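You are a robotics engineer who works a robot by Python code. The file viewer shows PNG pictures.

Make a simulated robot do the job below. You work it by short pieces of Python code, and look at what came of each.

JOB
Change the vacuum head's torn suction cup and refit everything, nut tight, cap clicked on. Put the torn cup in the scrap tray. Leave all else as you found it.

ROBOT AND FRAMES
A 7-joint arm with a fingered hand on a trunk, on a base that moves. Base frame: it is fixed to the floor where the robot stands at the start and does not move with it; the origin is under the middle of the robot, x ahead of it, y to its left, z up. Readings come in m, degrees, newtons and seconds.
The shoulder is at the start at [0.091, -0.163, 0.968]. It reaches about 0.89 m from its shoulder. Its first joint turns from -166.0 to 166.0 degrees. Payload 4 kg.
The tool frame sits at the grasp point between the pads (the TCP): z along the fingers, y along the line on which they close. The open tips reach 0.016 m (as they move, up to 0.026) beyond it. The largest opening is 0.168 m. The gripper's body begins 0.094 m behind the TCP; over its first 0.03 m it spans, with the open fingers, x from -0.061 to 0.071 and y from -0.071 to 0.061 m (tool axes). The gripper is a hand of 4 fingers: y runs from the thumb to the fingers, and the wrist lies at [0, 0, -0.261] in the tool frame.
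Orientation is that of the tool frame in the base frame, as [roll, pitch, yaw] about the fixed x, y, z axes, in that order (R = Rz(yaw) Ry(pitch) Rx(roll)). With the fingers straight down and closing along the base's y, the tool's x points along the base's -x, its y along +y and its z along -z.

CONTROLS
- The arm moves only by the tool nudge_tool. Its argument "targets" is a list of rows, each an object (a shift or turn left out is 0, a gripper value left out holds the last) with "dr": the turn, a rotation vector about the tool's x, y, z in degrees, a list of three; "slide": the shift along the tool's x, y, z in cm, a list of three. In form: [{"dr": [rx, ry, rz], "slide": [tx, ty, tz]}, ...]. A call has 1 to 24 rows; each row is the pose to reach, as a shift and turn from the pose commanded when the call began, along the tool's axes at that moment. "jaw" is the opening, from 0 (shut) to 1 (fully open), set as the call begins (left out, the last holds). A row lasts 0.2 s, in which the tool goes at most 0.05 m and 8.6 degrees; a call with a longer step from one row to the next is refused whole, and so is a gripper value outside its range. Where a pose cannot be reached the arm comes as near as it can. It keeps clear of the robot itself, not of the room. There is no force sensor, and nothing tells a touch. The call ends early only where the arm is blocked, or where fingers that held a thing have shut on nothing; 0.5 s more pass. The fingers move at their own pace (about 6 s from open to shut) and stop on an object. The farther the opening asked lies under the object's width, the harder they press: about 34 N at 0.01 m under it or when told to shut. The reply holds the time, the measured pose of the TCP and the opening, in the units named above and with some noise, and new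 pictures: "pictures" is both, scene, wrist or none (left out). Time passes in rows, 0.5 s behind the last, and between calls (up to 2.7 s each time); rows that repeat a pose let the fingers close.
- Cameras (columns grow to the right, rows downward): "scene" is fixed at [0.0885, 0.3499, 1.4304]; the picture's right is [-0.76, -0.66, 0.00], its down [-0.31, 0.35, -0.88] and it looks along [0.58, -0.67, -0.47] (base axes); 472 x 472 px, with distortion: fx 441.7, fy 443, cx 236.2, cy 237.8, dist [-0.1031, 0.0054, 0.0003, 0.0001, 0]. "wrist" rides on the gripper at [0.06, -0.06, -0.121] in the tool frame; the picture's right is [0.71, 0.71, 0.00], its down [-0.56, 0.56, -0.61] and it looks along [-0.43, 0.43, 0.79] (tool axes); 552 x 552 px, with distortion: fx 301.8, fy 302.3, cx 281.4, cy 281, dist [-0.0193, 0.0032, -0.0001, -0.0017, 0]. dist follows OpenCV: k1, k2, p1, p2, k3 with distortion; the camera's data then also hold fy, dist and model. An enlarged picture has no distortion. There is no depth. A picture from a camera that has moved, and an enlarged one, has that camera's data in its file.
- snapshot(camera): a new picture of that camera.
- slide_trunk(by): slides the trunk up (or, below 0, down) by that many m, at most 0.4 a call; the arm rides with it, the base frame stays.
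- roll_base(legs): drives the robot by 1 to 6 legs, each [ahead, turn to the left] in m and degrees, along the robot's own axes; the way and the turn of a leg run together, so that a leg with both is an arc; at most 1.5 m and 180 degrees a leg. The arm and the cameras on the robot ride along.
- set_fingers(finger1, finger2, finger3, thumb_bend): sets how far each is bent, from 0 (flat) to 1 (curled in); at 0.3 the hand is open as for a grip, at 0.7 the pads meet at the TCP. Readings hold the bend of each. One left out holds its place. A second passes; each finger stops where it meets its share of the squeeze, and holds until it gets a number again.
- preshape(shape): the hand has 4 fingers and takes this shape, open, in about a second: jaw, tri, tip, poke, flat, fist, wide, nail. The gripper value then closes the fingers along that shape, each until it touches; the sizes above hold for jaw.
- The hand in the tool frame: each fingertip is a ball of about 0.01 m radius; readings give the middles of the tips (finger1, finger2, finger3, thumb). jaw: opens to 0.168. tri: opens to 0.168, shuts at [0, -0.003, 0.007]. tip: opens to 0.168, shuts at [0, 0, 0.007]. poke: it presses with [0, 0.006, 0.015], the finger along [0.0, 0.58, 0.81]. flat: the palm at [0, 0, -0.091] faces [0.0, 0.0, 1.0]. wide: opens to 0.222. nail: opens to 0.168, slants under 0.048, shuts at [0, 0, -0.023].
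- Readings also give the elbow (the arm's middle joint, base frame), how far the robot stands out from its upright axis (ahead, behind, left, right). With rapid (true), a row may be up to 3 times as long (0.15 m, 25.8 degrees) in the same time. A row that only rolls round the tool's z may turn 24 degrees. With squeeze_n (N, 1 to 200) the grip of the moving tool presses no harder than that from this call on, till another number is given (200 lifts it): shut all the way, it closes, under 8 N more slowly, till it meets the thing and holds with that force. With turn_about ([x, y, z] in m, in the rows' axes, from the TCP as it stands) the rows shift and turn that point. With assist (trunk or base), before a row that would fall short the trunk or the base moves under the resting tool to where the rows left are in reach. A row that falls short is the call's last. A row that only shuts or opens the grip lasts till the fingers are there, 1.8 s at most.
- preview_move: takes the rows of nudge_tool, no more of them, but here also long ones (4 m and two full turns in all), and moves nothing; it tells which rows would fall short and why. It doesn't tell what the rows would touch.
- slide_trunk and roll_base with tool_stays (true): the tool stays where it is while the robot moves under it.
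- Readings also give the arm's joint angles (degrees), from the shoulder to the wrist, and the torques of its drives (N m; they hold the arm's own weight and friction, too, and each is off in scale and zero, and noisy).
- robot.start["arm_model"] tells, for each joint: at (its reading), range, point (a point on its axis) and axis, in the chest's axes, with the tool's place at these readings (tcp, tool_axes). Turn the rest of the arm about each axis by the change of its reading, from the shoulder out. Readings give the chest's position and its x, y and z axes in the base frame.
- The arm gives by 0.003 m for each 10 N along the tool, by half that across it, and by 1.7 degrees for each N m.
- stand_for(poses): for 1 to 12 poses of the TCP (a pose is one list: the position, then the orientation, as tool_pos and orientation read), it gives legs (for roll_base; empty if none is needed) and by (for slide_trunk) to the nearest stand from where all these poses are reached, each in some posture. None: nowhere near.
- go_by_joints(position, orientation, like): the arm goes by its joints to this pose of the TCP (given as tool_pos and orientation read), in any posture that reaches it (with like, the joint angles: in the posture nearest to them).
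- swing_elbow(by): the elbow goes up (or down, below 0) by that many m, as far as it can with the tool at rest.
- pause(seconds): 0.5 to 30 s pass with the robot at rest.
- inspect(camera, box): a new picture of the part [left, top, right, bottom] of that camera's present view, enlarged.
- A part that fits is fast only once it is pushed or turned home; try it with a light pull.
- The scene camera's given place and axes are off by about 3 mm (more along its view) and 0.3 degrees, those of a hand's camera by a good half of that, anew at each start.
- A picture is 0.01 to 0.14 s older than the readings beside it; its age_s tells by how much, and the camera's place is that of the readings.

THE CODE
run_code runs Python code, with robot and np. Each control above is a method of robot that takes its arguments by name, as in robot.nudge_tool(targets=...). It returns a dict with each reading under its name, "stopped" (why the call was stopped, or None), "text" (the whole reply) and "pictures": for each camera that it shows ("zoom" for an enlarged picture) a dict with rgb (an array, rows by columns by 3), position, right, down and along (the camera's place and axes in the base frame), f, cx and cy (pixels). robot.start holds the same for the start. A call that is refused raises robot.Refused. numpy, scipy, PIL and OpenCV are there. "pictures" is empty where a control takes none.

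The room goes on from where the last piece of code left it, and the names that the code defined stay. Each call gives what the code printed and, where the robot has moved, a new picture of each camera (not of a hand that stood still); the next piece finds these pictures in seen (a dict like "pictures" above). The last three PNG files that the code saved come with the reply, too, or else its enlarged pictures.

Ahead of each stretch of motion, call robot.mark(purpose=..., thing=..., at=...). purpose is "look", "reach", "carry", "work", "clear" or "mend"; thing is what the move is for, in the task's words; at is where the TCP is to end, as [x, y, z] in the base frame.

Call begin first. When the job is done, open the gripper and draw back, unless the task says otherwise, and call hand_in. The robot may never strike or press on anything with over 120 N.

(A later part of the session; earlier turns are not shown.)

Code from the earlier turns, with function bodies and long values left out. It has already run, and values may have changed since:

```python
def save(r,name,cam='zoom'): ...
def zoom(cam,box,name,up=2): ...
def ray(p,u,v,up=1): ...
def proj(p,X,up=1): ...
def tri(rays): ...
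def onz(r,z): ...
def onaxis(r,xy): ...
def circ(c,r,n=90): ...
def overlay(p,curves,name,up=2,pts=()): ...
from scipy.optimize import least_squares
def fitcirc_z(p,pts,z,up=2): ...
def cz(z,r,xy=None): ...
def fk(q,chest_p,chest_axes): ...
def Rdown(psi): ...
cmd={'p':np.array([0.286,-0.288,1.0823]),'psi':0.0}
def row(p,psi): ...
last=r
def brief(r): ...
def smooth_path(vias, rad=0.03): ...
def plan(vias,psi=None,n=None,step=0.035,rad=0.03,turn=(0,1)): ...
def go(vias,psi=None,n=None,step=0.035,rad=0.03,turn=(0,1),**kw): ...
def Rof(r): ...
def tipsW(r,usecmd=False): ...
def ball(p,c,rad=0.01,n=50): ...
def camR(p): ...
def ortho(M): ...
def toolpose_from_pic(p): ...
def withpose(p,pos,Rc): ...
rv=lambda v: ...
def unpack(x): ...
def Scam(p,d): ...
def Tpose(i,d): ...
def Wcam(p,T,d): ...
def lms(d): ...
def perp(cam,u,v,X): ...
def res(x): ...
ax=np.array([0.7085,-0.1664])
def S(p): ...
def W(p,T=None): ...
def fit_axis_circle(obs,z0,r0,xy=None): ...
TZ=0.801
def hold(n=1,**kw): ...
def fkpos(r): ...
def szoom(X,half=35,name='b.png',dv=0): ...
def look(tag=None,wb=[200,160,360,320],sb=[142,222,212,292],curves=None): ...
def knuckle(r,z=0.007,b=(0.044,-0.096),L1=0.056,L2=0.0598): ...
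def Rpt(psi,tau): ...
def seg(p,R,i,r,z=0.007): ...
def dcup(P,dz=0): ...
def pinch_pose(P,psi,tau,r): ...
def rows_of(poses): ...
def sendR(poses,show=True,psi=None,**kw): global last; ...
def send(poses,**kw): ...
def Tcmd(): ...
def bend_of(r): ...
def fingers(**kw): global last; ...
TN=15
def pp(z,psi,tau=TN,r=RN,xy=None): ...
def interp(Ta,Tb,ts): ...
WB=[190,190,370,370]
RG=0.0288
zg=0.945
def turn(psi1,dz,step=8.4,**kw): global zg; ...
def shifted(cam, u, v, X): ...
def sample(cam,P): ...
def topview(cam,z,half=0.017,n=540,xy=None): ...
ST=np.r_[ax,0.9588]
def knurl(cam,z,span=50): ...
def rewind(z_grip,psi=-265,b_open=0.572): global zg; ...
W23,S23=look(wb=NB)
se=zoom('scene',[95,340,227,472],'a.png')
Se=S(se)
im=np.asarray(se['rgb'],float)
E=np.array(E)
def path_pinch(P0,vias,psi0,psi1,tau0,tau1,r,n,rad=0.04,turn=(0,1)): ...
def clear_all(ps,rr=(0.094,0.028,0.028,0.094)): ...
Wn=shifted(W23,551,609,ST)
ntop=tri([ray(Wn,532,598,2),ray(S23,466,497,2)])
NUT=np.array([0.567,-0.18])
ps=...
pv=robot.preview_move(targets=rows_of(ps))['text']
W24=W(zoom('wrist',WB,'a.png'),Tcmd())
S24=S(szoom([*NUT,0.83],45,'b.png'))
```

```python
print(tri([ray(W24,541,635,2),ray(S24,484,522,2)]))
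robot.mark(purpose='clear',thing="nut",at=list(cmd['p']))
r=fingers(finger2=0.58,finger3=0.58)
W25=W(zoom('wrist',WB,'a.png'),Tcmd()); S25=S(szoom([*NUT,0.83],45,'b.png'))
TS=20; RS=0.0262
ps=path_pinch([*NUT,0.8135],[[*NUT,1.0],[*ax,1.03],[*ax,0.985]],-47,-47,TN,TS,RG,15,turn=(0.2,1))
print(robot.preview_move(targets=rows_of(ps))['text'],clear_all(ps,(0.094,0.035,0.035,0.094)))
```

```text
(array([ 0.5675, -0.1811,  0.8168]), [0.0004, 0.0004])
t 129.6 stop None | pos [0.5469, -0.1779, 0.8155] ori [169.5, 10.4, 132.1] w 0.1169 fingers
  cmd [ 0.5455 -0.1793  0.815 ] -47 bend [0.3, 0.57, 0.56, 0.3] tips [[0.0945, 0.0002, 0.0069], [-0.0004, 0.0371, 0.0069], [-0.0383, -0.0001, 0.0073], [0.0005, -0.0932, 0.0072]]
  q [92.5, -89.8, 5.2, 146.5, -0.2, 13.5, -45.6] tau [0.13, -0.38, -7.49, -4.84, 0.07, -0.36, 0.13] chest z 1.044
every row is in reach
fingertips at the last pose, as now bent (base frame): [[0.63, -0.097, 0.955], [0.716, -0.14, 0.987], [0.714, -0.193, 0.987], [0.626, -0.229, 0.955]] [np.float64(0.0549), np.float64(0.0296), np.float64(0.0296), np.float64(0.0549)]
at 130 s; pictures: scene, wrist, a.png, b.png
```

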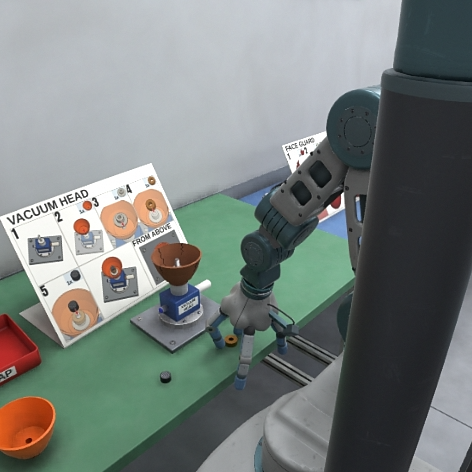

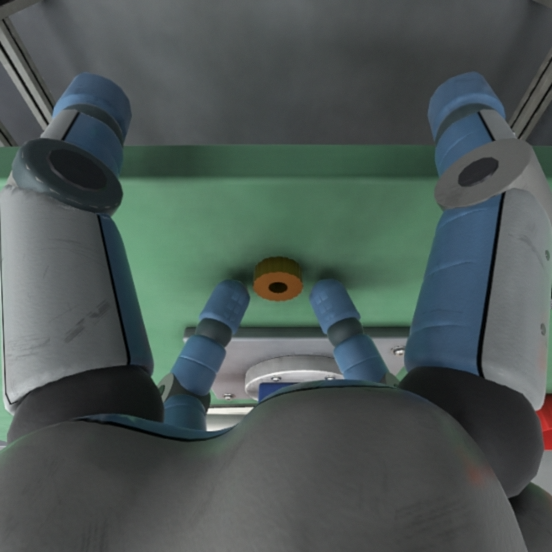

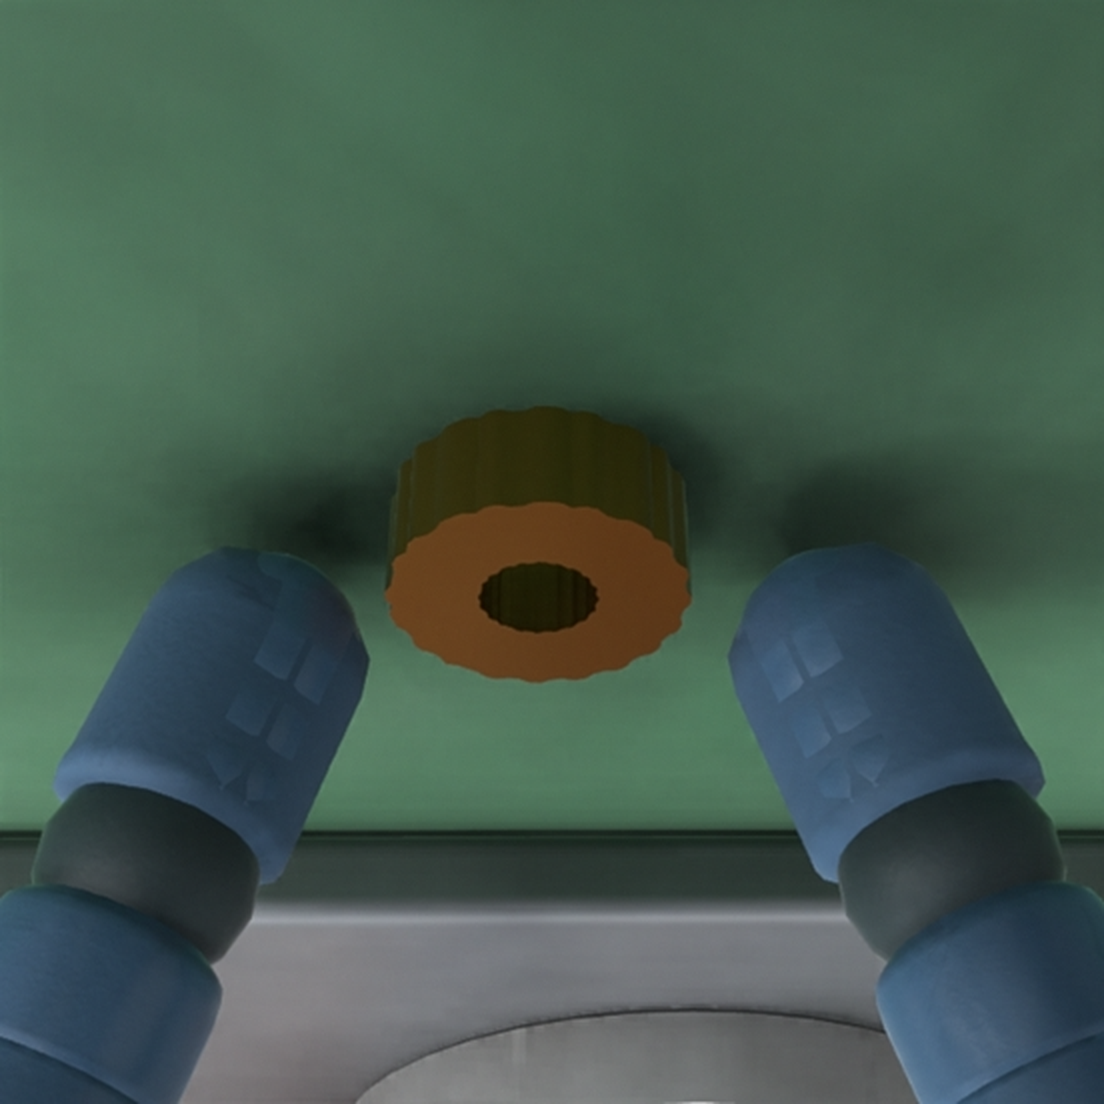

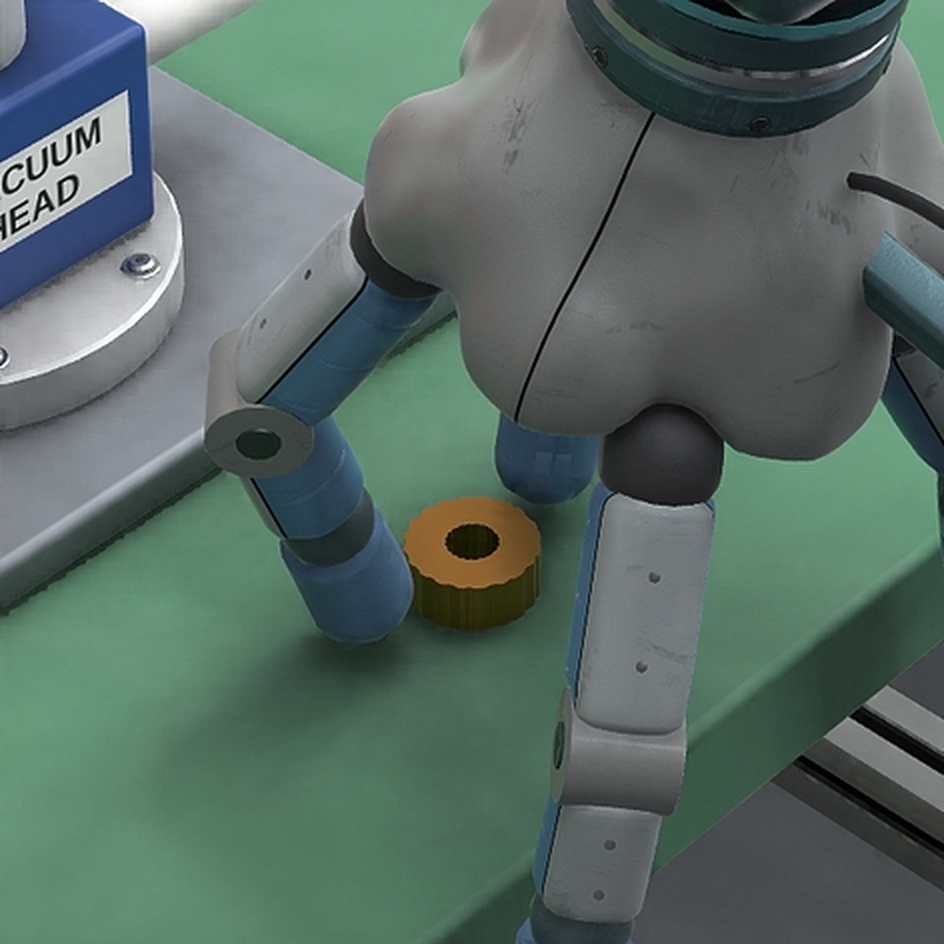

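```python
NUTm=tri([ray(W25,538,597,2),ray(S25,472,541,2)]); print(NUTm, onz(ray(W25,538,597,2),TZ+0.0121))
ps=path_pinch([*NUT,0.8135],[[*NUT,0.995],[*ax,1.02],[*ax,0.968]],-47,-47,TN,TS,RG,15,turn=(0.2,1))
ps[-2]=pp(0.9735,-47,TS,RS); ps[-1]=pp(0.968,-47,TS,RS)
pv=robot.preview_move(targets=rows_of(ps))['text']; print(pv,clear_all(ps,(0.094,0.037,0.037,0.094))); assert pv.startswith('every')
robot.mark(purpose='reach',thing="flanged sleeve",at=list(pp(0.936,-47,TS,RS)[0]))
r=sendR(ps,pictures='none')
r=fingers(finger2=0.605,finger3=0.605)
W26,S26=look(wb=WB,curves=[cz(0.9588,0.004),cz(0.9366,0.0106),cz(0.9256,0.02)])
```

```text
(array([ 0.5712, -0.1815,  0.8097]), [0.0002, 0.0002]) [ 0.5662 -0.1812  0.8131]
every row is in reach
fingertips at the last pose, as now bent (base frame): [[0.632, -0.097, 0.939], [0.717, -0.14, 0.97], [0.716, -0.193, 0.97], [0.628, -0.229, 0.939]] [np.float64(0.0531), np.float64(0.0214), np.float64(0.0214), np.float64(0.0531)]
t 133.1 stop None | pos [0.6899, -0.1659, 0.968] ori [165.7, 14.0, 131.2] w 0.1169 fingers
  cmd [ 0.6887 -0.1657  0.9682] -47 bend [0.3, 0.57, 0.57, 0.3] tips [[0.0945, 0.0002, 0.0069], [-0.0004, 0.0371, 0.0069], [-0.0373, 0.0002, 0.0069], [0.0005, -0.0932, 0.0072]]
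  q [85.3, -86.1, 3.8, 111.5, 1.4, 44.8, -43.3] tau [-0.28, -0.02, -9.52, -7.47, 0.11, -0.55, 0.14] chest z 1.0438
  fk-cmd [ 0.0016 -0.0001 -0.0003] meas-cmd [ 0.0012 -0.0002 -0.0002] rot err [-0.09  0.09 -0.05]
t 133.9 stop None | pos [0.6898, -0.1659, 0.9679] ori [165.7, 14.0, 131.2] w 0.1169 fingers
  cmd [ 0.6887 -0.1657  0.9682] -47 bend [0.3, 0.6, 0.6, 0.3] tips [[0.0945, 0.0002, 0.0069], [0.0004, 0.0299, 0.0072], [-0.0316, 0.0001, 0.0069], [0.0005, -0.0932, 0.0072]]
  q [85.3, -86.1, 3.8, 111.5, 1.4, 44.8, -43.3] tau [-0.03, -0.08, -9.41, -7.6, 0.03, -0.45, 0.11] chest z 1.0438
at 134 s; pictures: scene, wrist, b.png, a.png
```

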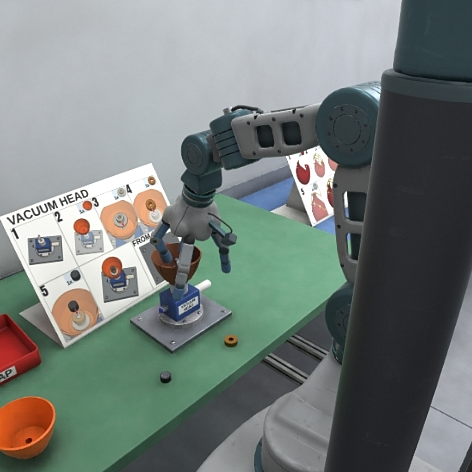

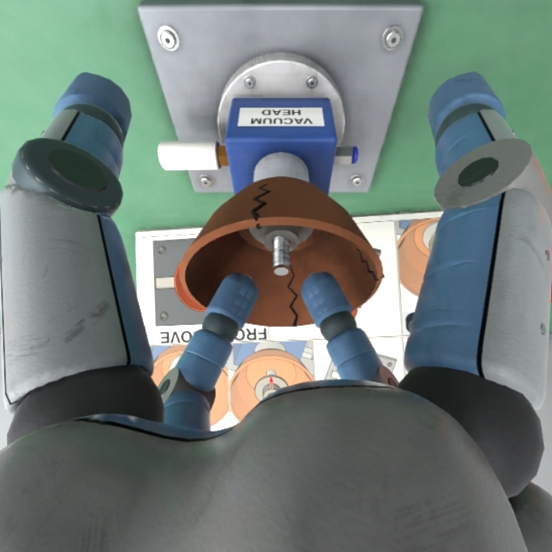

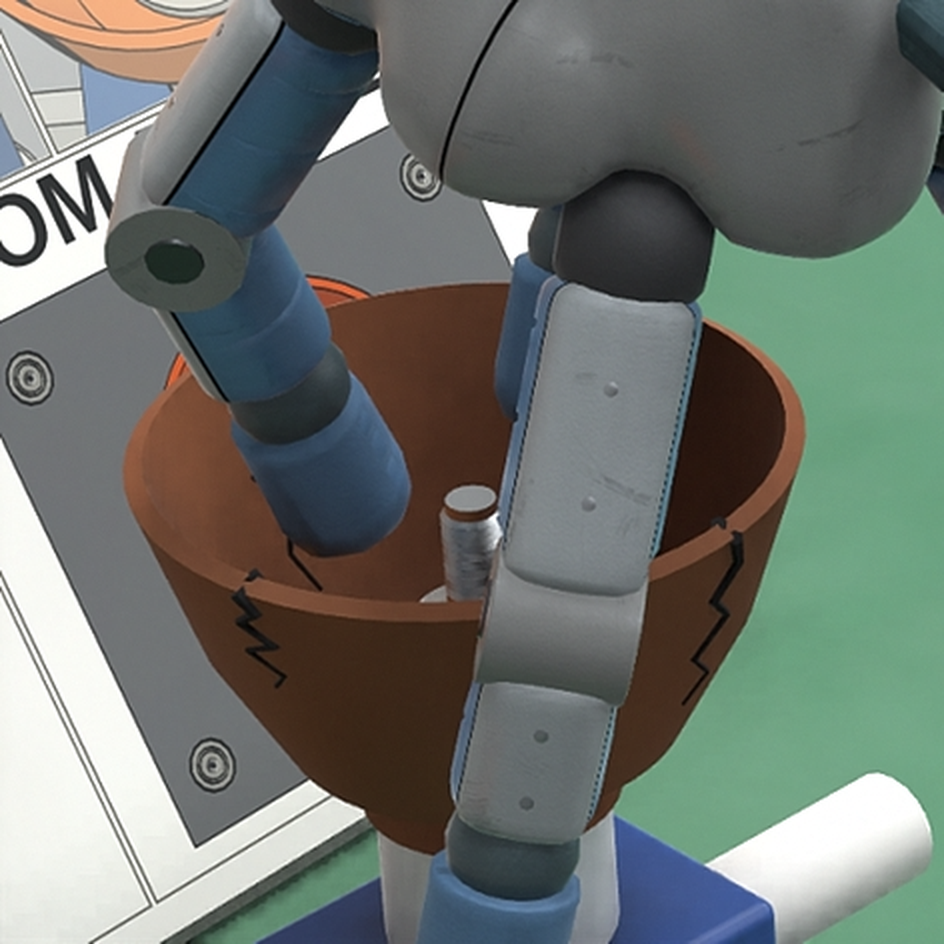

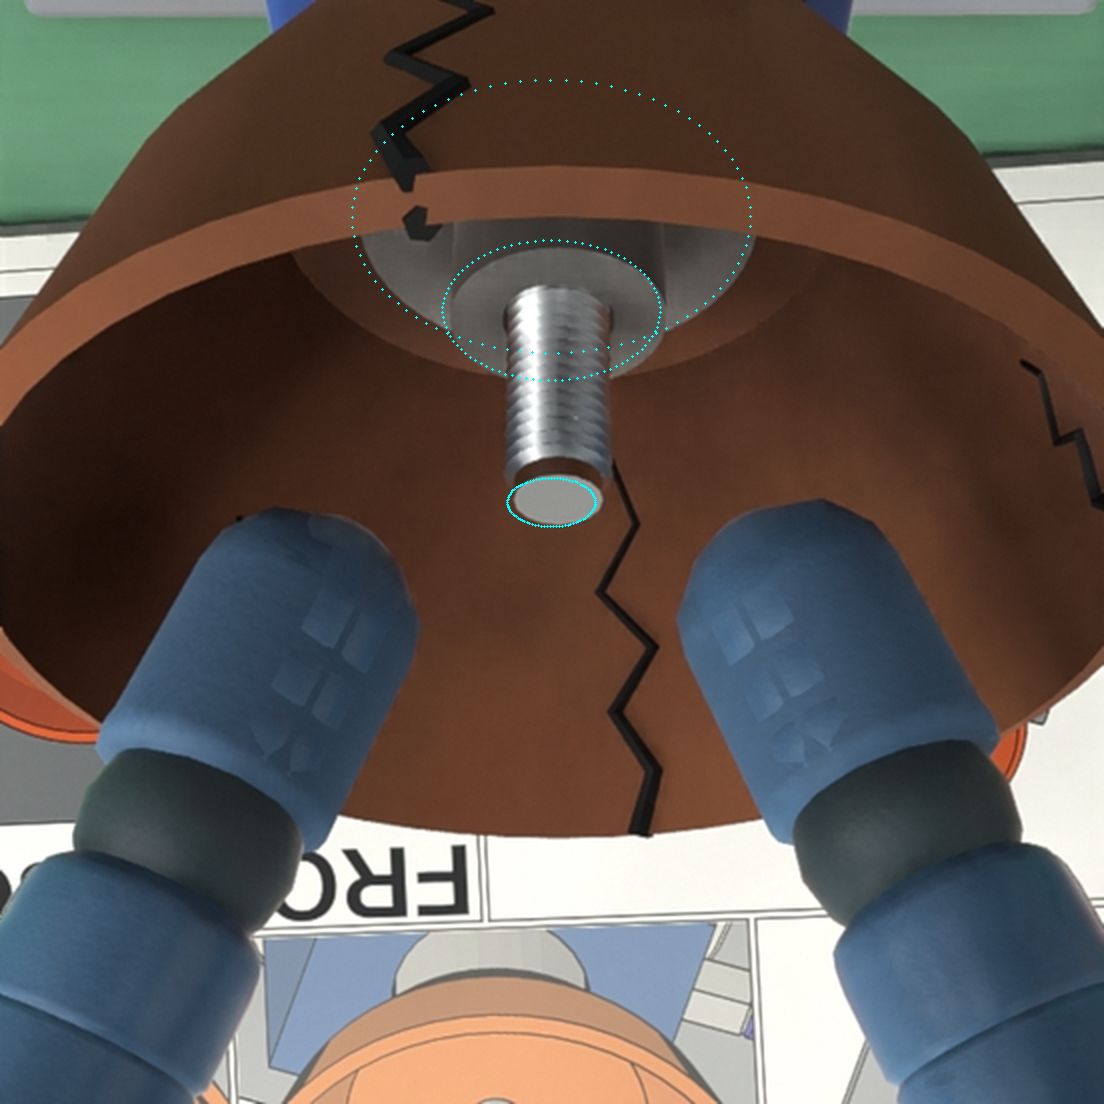

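```python
axs=ax+np.array([-0.0008,0.0005])
t0=last['joint torques'][2]
r=sendR([pp(z,-47,TS,RS,axs) for z in (0.962,0.952,0.943,0.9375,0.9345)],pictures='none')
if r['joint torques'][2]<t0+1.3:
    robot.mark(purpose='work',thing="flanged sleeve",at=list(cmd['p']))
    r=fingers(finger2=0.65,finger3=0.65); print(fkpos(r)-cmd['p'])
W27,S27=look(wb=WB,curves=[cz(0.9588,0.004),cz(0.9368,0.0102)])
```

```text
t 135.2 stop None | pos [0.6872, -0.166, 0.9345] ori [165.7, 14.0, 131.2] w 0.1169 fingers
  cmd [ 0.6879 -0.1652  0.9347] -47 bend [0.3, 0.6, 0.6, 0.3] tips [[0.0945, 0.0002, 0.0069], [0.0004, 0.0299, 0.0072], [-0.0316, 0.0001, 0.0069], [0.0005, -0.0932, 0.0072]]
  q [88.6, -89.6, 8.0, 113.1, 1.4, 39.1, -43.1] tau [0.71, -0.27, -10.53, -7.17, -0.02, -0.46, 0.1] chest z 1.0417
  fk-cmd [ 0.0002 -0.     -0.0009] meas-cmd [-0.0007 -0.0008 -0.0002] rot err [-0.09  0.09 -0.05]
t 136.3 stop None | pos [0.6903, -0.1659, 0.9377] ori [165.2, 14.2, 131.2] w 0.1169 fingers
  cmd [ 0.6879 -0.1652  0.9347] -47 bend [0.3, 0.62, 0.62, 0.3] tips [[0.0945, 0.0002, 0.0069], [0.0, 0.0245, 0.0088], [-0.0251, 0.0004, 0.0091], [0.0005, -0.0932, 0.0072]]
  q [88.7, -89.7, 7.7, 113.1, 1.3, 38.9, -43.1] tau [0.78, -0.15, -7.81, -4.31, 0.09, 0.62, 0.12] chest z 1.0417
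[0.0013 0.0005 0.0018]
at 136 s; pictures: scene, wrist, b.png, a.png
```

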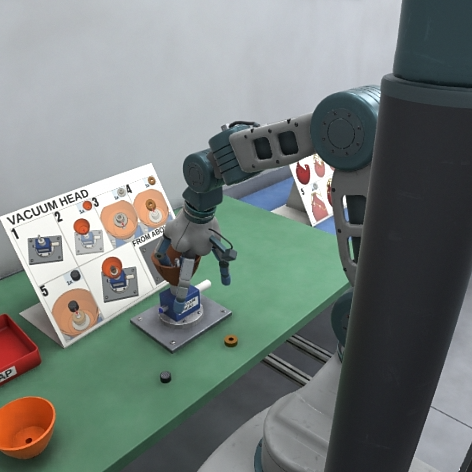

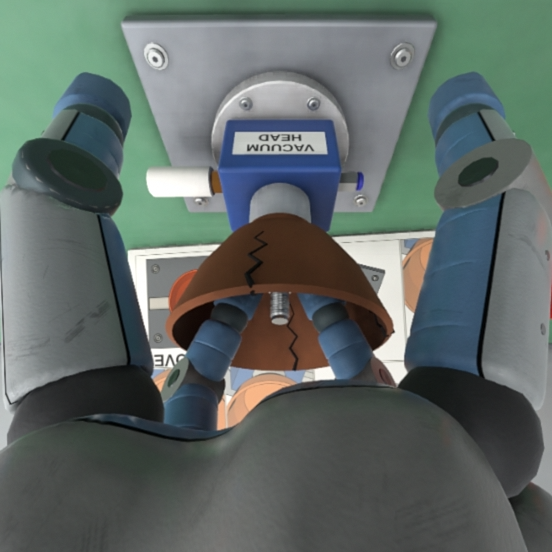

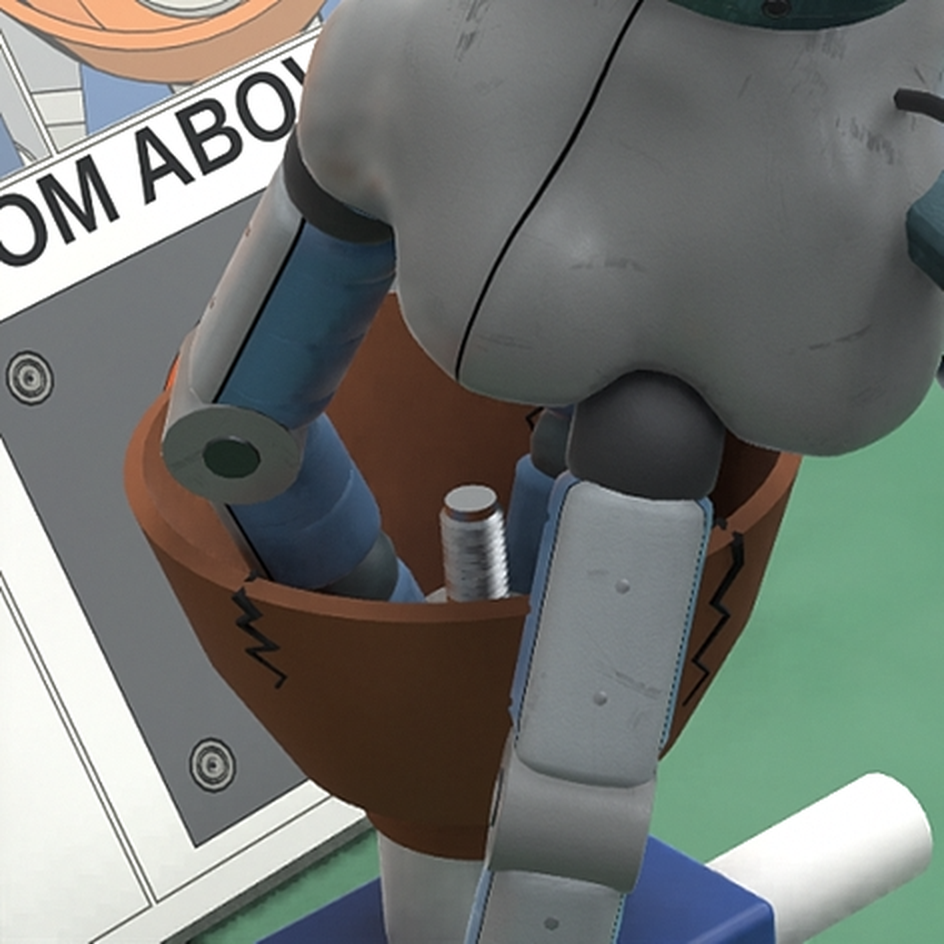

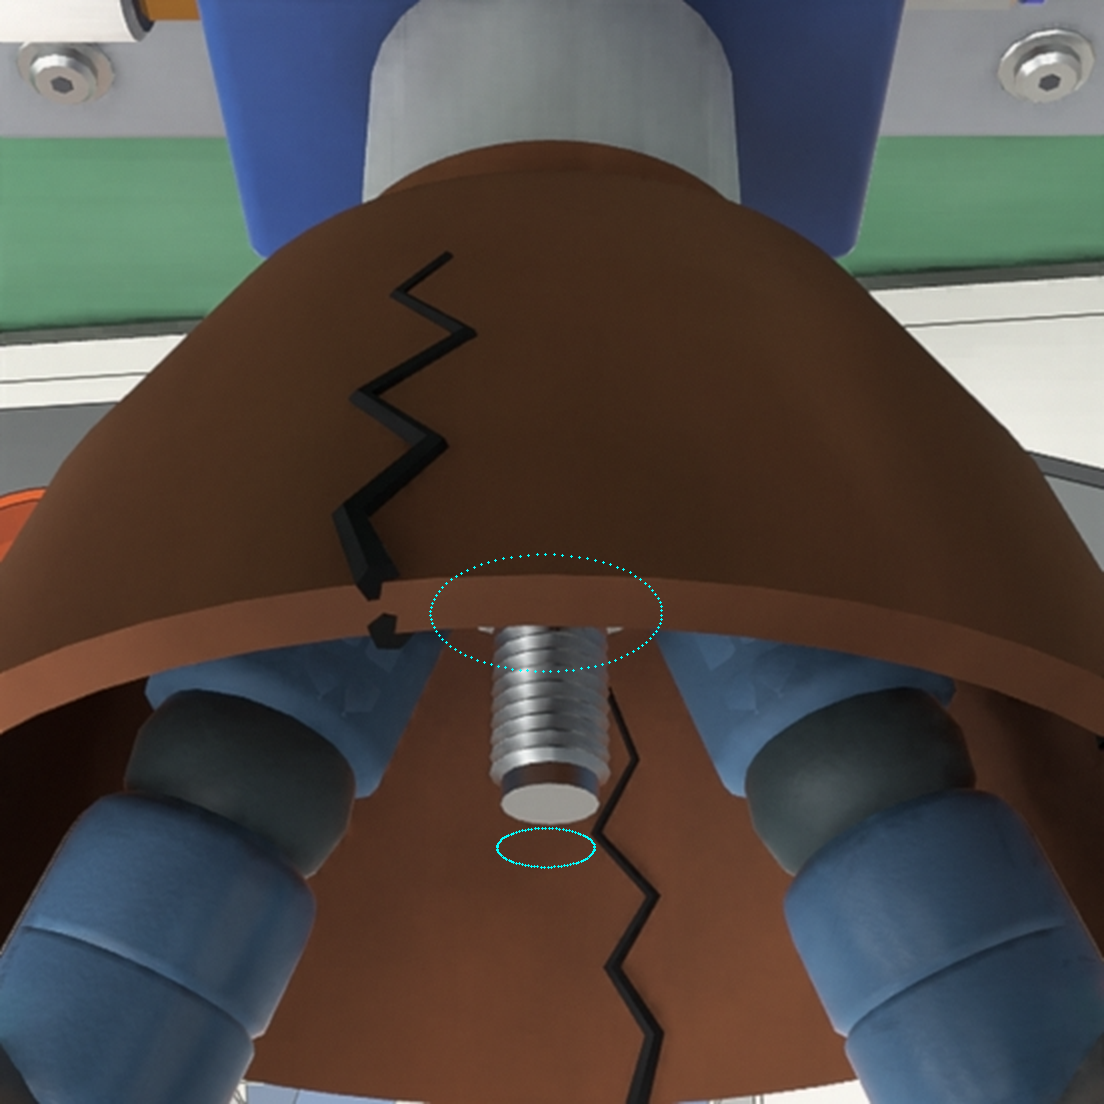

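```python
axs2=axs+np.array([0.0013,0.0])
robot.mark(purpose='carry',thing="flanged sleeve",at=list(pp(0.982,-47,TS,RS,axs2)[0]))
r=sendR([pp(z,-47,TS,RS,axs2) for z in (0.938,0.941,0.945,0.950,0.956,0.963,0.970,0.977,0.982)])
W28,S28=look(wb=WB,sb=[142,215,212,285])
```

```text
t 138.5 stop None | pos [0.6903, -0.1649, 0.9815] ori [165.7, 14.0, 131.2] w 0.1169 fingers
  cmd [ 0.6892 -0.1652  0.9822] -47 bend [0.3, 0.62, 0.63, 0.3] tips [[0.0945, 0.0002, 0.0069], [0.0008, 0.0249, 0.0085], [-0.0238, -0.0004, 0.0091], [0.0005, -0.0932, 0.0072]]
  q [86.5, -87.5, 3.7, 108.5, 1.6, 48.0, -43.4] tau [-0.06, -0.3, -9.97, -7.63, 0.05, -0.37, 0.11] chest z 1.0417
  fk-cmd [ 0.0005  0.0001 -0.0014] meas-cmd [ 0.0011  0.0003 -0.0007] rot err [-0.09  0.09 -0.05]
at 139 s; pictures: scene, wrist, a.png, b.png
```

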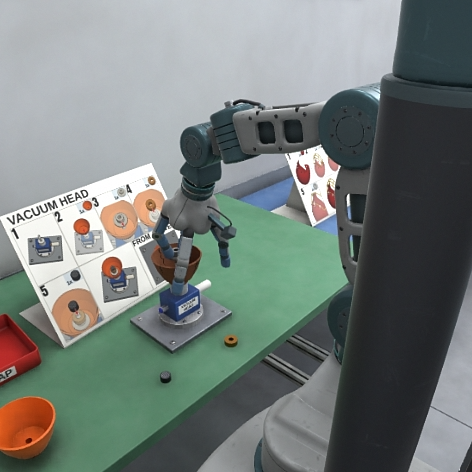

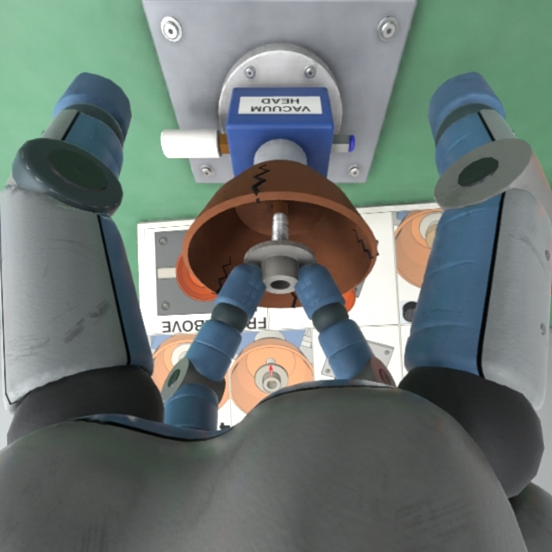

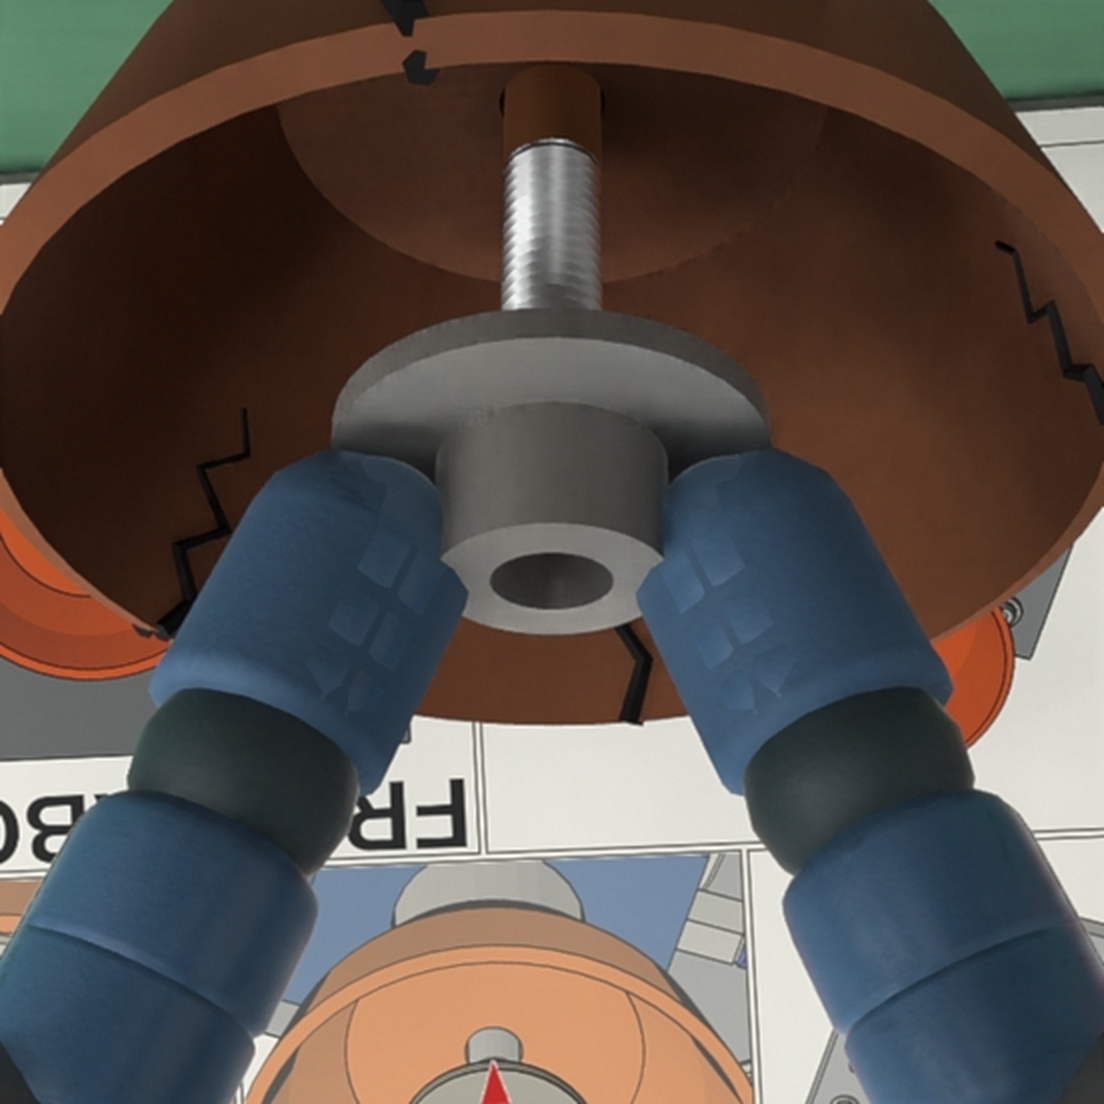

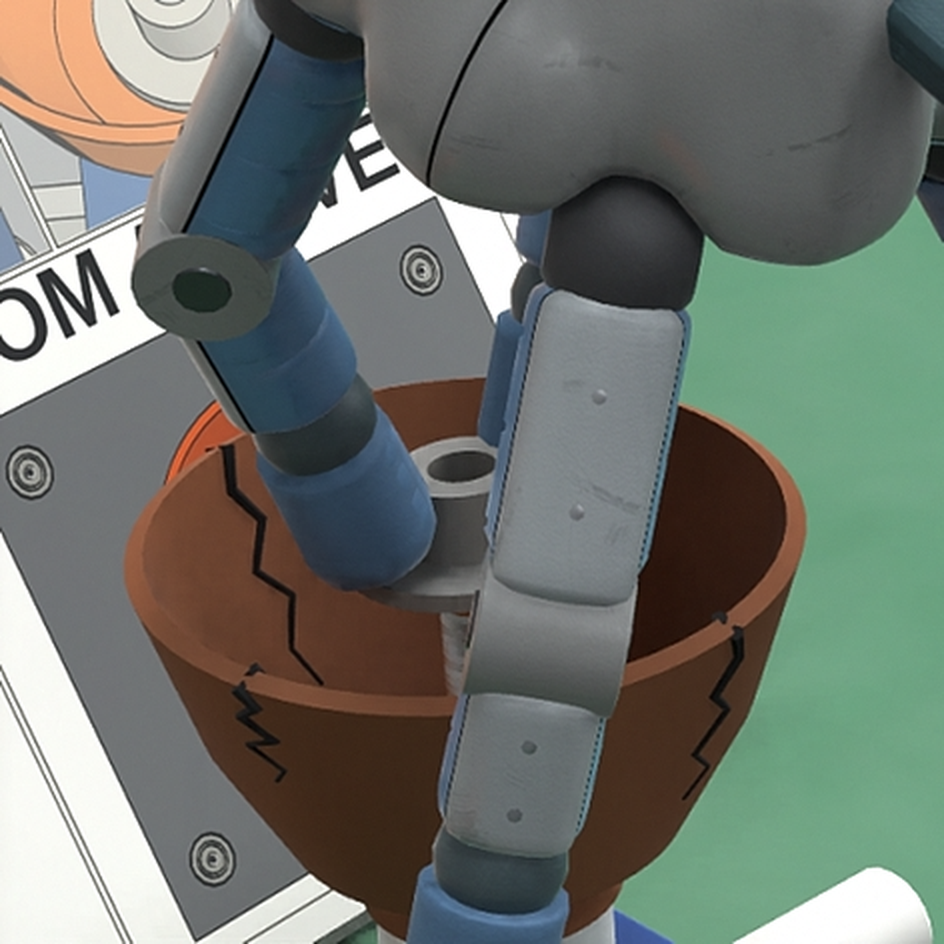

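```python
def circ3(c,n,r,m=180):
    a=np.cross(n,[0,1.,0]); a/=np.linalg.norm(a); b=np.cross(n,a); t=np.linspace(0,2*np.pi,m)
    return c+r*(np.outer(np.cos(t),a)+np.outer(np.sin(t),b))
def fit_body(obs,c0,tilt_sd=None,free=()):
    # obs: (cam, h, r, pts); h, r may be names in free (dict name->start)
    names=list(free)
    def f(x):
        c=x[:3]; n=np.array([x[3],x[4],1.]); n/=np.linalg.norm(n); v=dict(zip(names,x[5:])); out=[]
        for cam,h,r_,pts in obs:
            h=v.get(h,h); r_=v.get(r_,r_); cc=c+n*h
            for u,vv in pts:
                o,d=ray(cam,u,vv,2); X=o+d*((cc-o)@n)/(d@n); e=X-cc; L=np.linalg.norm(e)
                if r_==0: out+=list(e-d*(e@d)); continue
                t=np.cross(n,e/L); m=np.cross(d,t); m/=np.linalg.norm(m); out.append((L-r_)*abs(m@e/L))
        if tilt_sd: out+=list(x[3:5]*0.0002/np.radians(tilt_sd))
        return np.array(out)
    s=least_squares(f,np.r_[c0,0,0,[free[k] for k in names]],x_scale=0.001)
    return s.x[:3],np.degrees(np.arctan(s.x[3:5])).round(1),dict(zip(names,s.x[5:].round(4))),round(float(np.sqrt((s.fun**2).mean())),5)
sl=fit_body([(W28,0,0.02,[(552,307),(400,341),(700,339),(345,385),(757,385)]),(W28,'t',0.02,[(552,337),(420,361),(690,363),(333,440),(771,440)]),
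 (W28,'t','rh',[(552,401),(470,420),(635,420)]),(W28,'H','rh',[(552,522),(552,634),(470,540),(635,540),(480,621),(625,621)]),(W28,'H','ri',[(490,581),(613,581),(552,553),(552,609)]),
 (S28,'H','ri',[(427,467),(495,463),(461,450),(461,481)]),(S28,0,0.02,[(450,612),(400,608)])],[0.709,-0.166,0.968],free={'t':0.003,'rh':0.0102,'H':0.014,'ri':0.0054})
print(sl)
SLV=np.array([0.556,-0.095]); zpl=TZ+(0.982-sl[0][2])
ps=path_pinch([*axs2,0.982],[[0.70,-0.162,1.012],[*SLV,0.995],[*SLV,zpl+0.0005]],-47,-47,TS,TS,RS,15,rad=0.04)
pv=robot.preview_move(targets=rows_of(ps))['text']; print(zpl,pv,clear_all(ps,(0.094,0.025,0.025,0.094)))
print(np.array([T[0]+T[1]@np.array([-RS/2,RS/2,0.007]) for T in ps]))
```

```text
(array([ 0.7067, -0.1658,  0.9671]), array([ 3.8, -0.4]), {'t': np.float64(0.0029), 'rh': np.float64(0.0104), 'H': np.float64(0.0149), 'ri': np.float64(0.0054)}, 8e-05)
0.8158771147428124 every row is in reach
fingertips at the last pose, as now bent (base frame): [[0.479, -0.025, 0.787], [0.557, -0.078, 0.814], [0.555, -0.112, 0.814], [0.475, -0.158, 0.787]] [np.float64(0.0549), np.float64(0.0348), np.float64(0.0366), np.float64(0.0537)]
[[ 0.7076 -0.1653  0.9862]
 [ 0.7013 -0.1625  0.9977]
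 [ 0.6833 -0.1542  1.0074]
 [ 0.6569 -0.1419  1.0069]
 [ 0.6302 -0.1295  1.0038]
 [ 0.6034 -0.1171  1.0006]
 [ 0.5771 -0.1048  0.9952]
 [ 0.5589 -0.0963  0.9746]
 [ 0.556  -0.095   0.9454]
 [ 0.556  -0.095   0.9157]
 [ 0.556  -0.095   0.8861]
 [ 0.556  -0.095   0.8568]
 [ 0.556  -0.095   0.8343]
 [ 0.556  -0.095   0.8209]
 [ 0.556  -0.095   0.8164]]
at 139 s; pictures: scene, wrist
```

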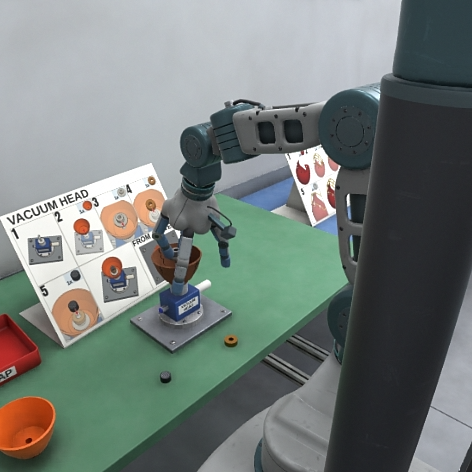

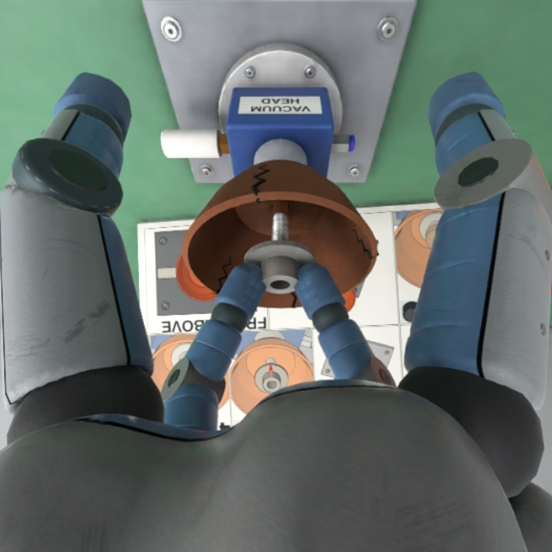

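```python
robot.mark(purpose='carry',thing="flanged sleeve",at=list(ps[-1][0]))
r=sendR(ps)
W29=W(zoom('wrist',WB,'a.png'),Tcmd()); S29=S(szoom([*SLV,0.83],45,'b.png'))
```

```text
t 142.0 stop None | pos [0.5368, -0.0938, 0.8159] ori [165.7, 14.0, 131.1] w 0.1169 fingers
  cmd [ 0.5362 -0.0943  0.8166] -47 bend [0.3, 0.62, 0.63, 0.3] tips [[0.0945, 0.0002, 0.0069], [0.0008, 0.0249, 0.0085], [-0.0238, -0.0004, 0.0091], [0.0005, -0.0932, 0.0072]]
  q [108.4, -125.8, 10.0, 141.4, 6.6, 9.8, -27.8] tau [0.19, -0.01, -8.33, -4.67, 0.22, -0.57, 0.09] chest z 1.0443
  fk-cmd [-0.      0.0006  0.0004] meas-cmd [ 0.0006  0.0005 -0.0007] rot err [-0.09  0.09 -0.15]
at 142 s; pictures: scene, wrist, a.png, b.png
```

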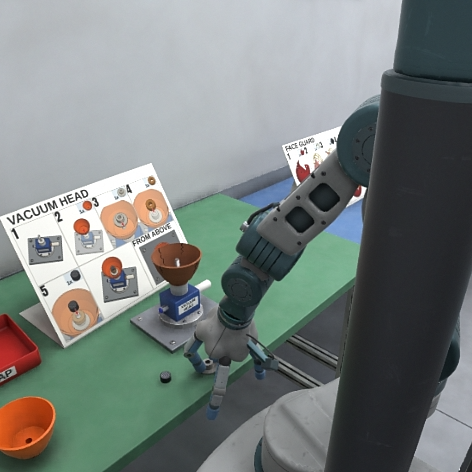

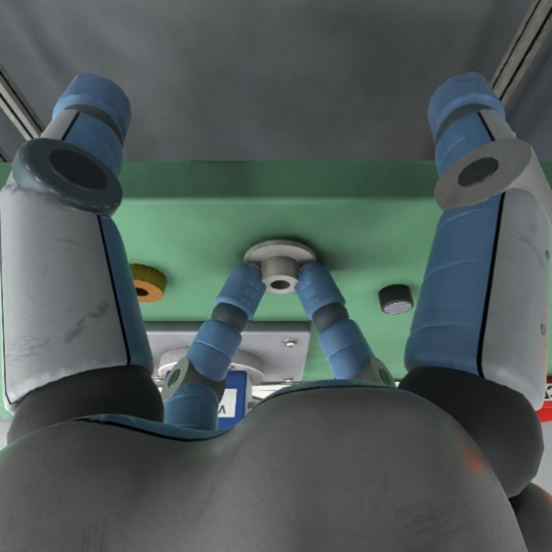

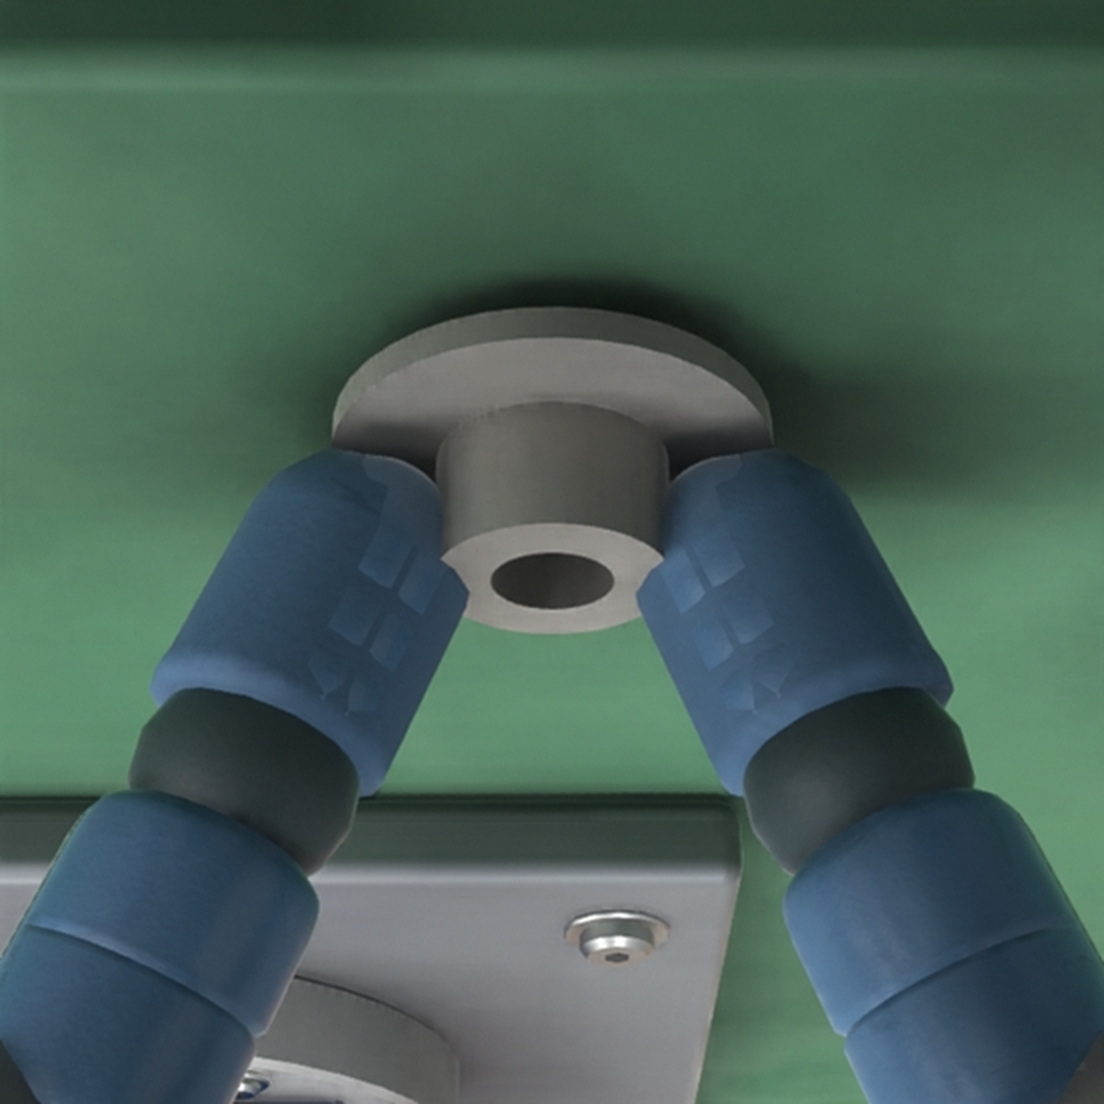

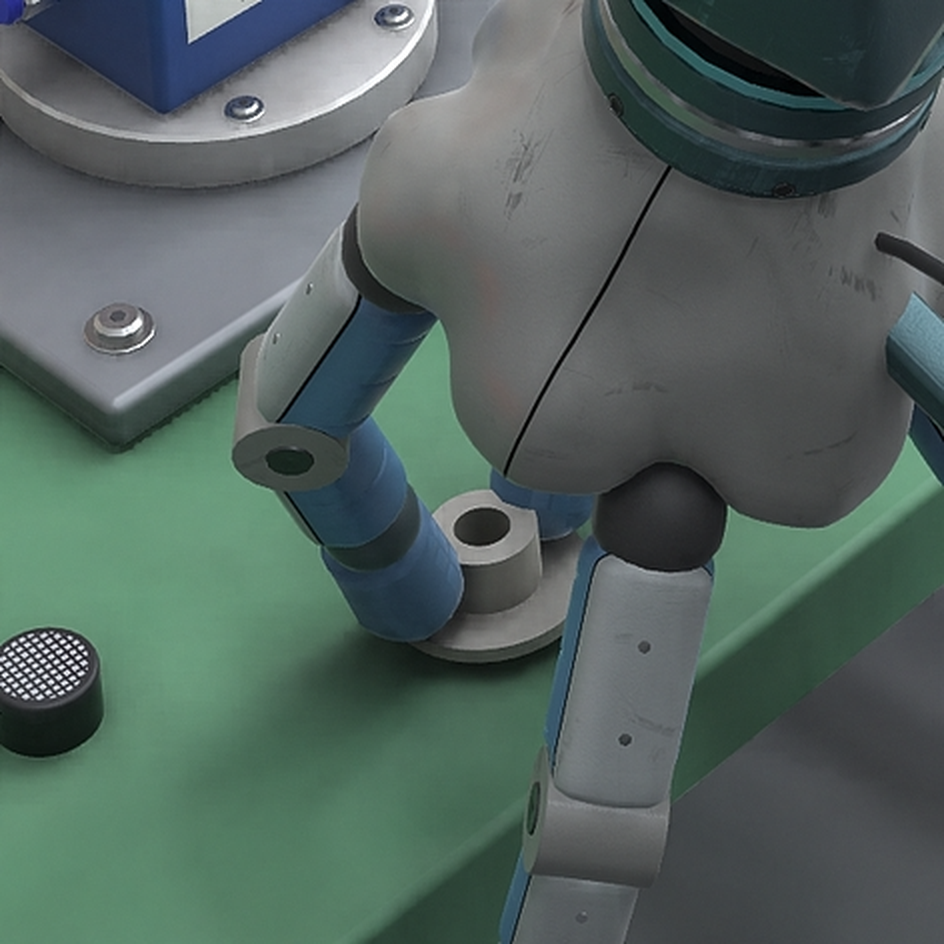

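```python
robot.mark(purpose='clear',thing="flanged sleeve",at=[0.545,-0.11,0.97])
r=fingers(finger2=0.595,finger3=0.595)
W30=W(zoom('wrist',WB,'c.png'),Tcmd()); TSL=Tcmd()
ps=path_pinch([*SLV,zpl+0.0005],[[*SLV,0.88],[0.575,-0.11,0.985]],-47,-47,TS,0,RS,7,turn=(0.15,1))
pv=robot.preview_move(targets=rows_of(ps))['text']; print(pv,clear_all(ps,(0.094,0.035,0.035,0.094))); assert pv.startswith('every')
r=sendR(ps,pictures='none')
robot.mark(purpose='reach',thing="torn cup",at=[*ax,0.962])
r=go([[0.61,-0.125,1.012],[*ax,1.012],[*ax,0.995]],n=12,rad=0.02,jaw=0.8)
W31,S31=look(wb=[130,90,430,390],sb=[125,200,235,310],curves=[cz(0.9588,0.004),cz(0.9688,0.0525)])
```

```text
t 142.9 stop None | pos [0.5367, -0.0938, 0.8157] ori [165.7, 14.0, 131.1] w 0.1169 fingers
  cmd [ 0.5362 -0.0943  0.8166] -47 bend [0.3, 0.59, 0.59, 0.3] tips [[0.0945, 0.0002, 0.0069], [-0.0003, 0.0327, 0.0073], [-0.0327, 0.0002, 0.0062], [0.0005, -0.0932, 0.0072]]
  q [108.4, -125.8, 10.1, 141.4, 6.6, 9.7, -27.8] tau [0.27, -0.03, -8.37, -5.02, 0.31, -0.43, 0.11] chest z 1.0443
every row is in reach
fingertips at the last pose, as now bent (base frame): [[0.493, -0.04, 0.985], [0.581, -0.087, 0.985], [0.58, -0.133, 0.985], [0.489, -0.173, 0.985]] [np.float64(0.196), np.float64(0.1014), np.float64(0.0776), np.float64(0.1699)]
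t 144.8 stop None | pos [0.5568, -0.1082, 0.9902] ori [180.0, 0.0, 133.2] w 0.1169 fingers
  cmd [ 0.5565 -0.1094  0.992 ] -47 bend [0.3, 0.59, 0.59, 0.3] tips [[0.0945, 0.0002, 0.0069], [0.0003, 0.0315, 0.0071], [-0.0327, 0.0002, 0.0062], [0.0005, -0.0932, 0.0072]]
  q [94.6, -105.0, -1.1, 109.2, 0.0, 71.7, -32.8] tau [0.39, 0.02, -8.24, -7.02, 0.09, -0.02, 0.1] chest z 1.0443
  fk-cmd [-0.0001  0.0016 -0.0004] meas-cmd [ 0.0003  0.0012 -0.0018] rot err [ 0.  -0.   0.2]
t 147.5 stop None | pos [0.7098, -0.1656, 0.9941] ori [180.0, 0.0, 133.2] w 0.1351 jaw
  cmd [ 0.7085 -0.1664  0.995 ] -47.0 bend [0.38, 0.38, 0.38, 0.38] tips [[0.076, 0.0005, 0.0075], [0.0001, 0.0756, 0.0071], [-0.0766, 0.0005, 0.0072], [0.0001, -0.0769, 0.0071]]
  q [81.3, -81.1, 23.1, 77.4, 0.1, 79.5, -43.4] tau [0.19, -0.29, -13.63, -7.04, 0.09, -0.02, 0.09] chest z 1.0446
  fk-cmd [ 0.0007  0.0014 -0.001 ] meas-cmd [ 0.0013  0.0008 -0.0009] rot err [ 0.  -0.   0.2]
at 148 s; pictures: scene, wrist, c.png, b.png, a.png
```

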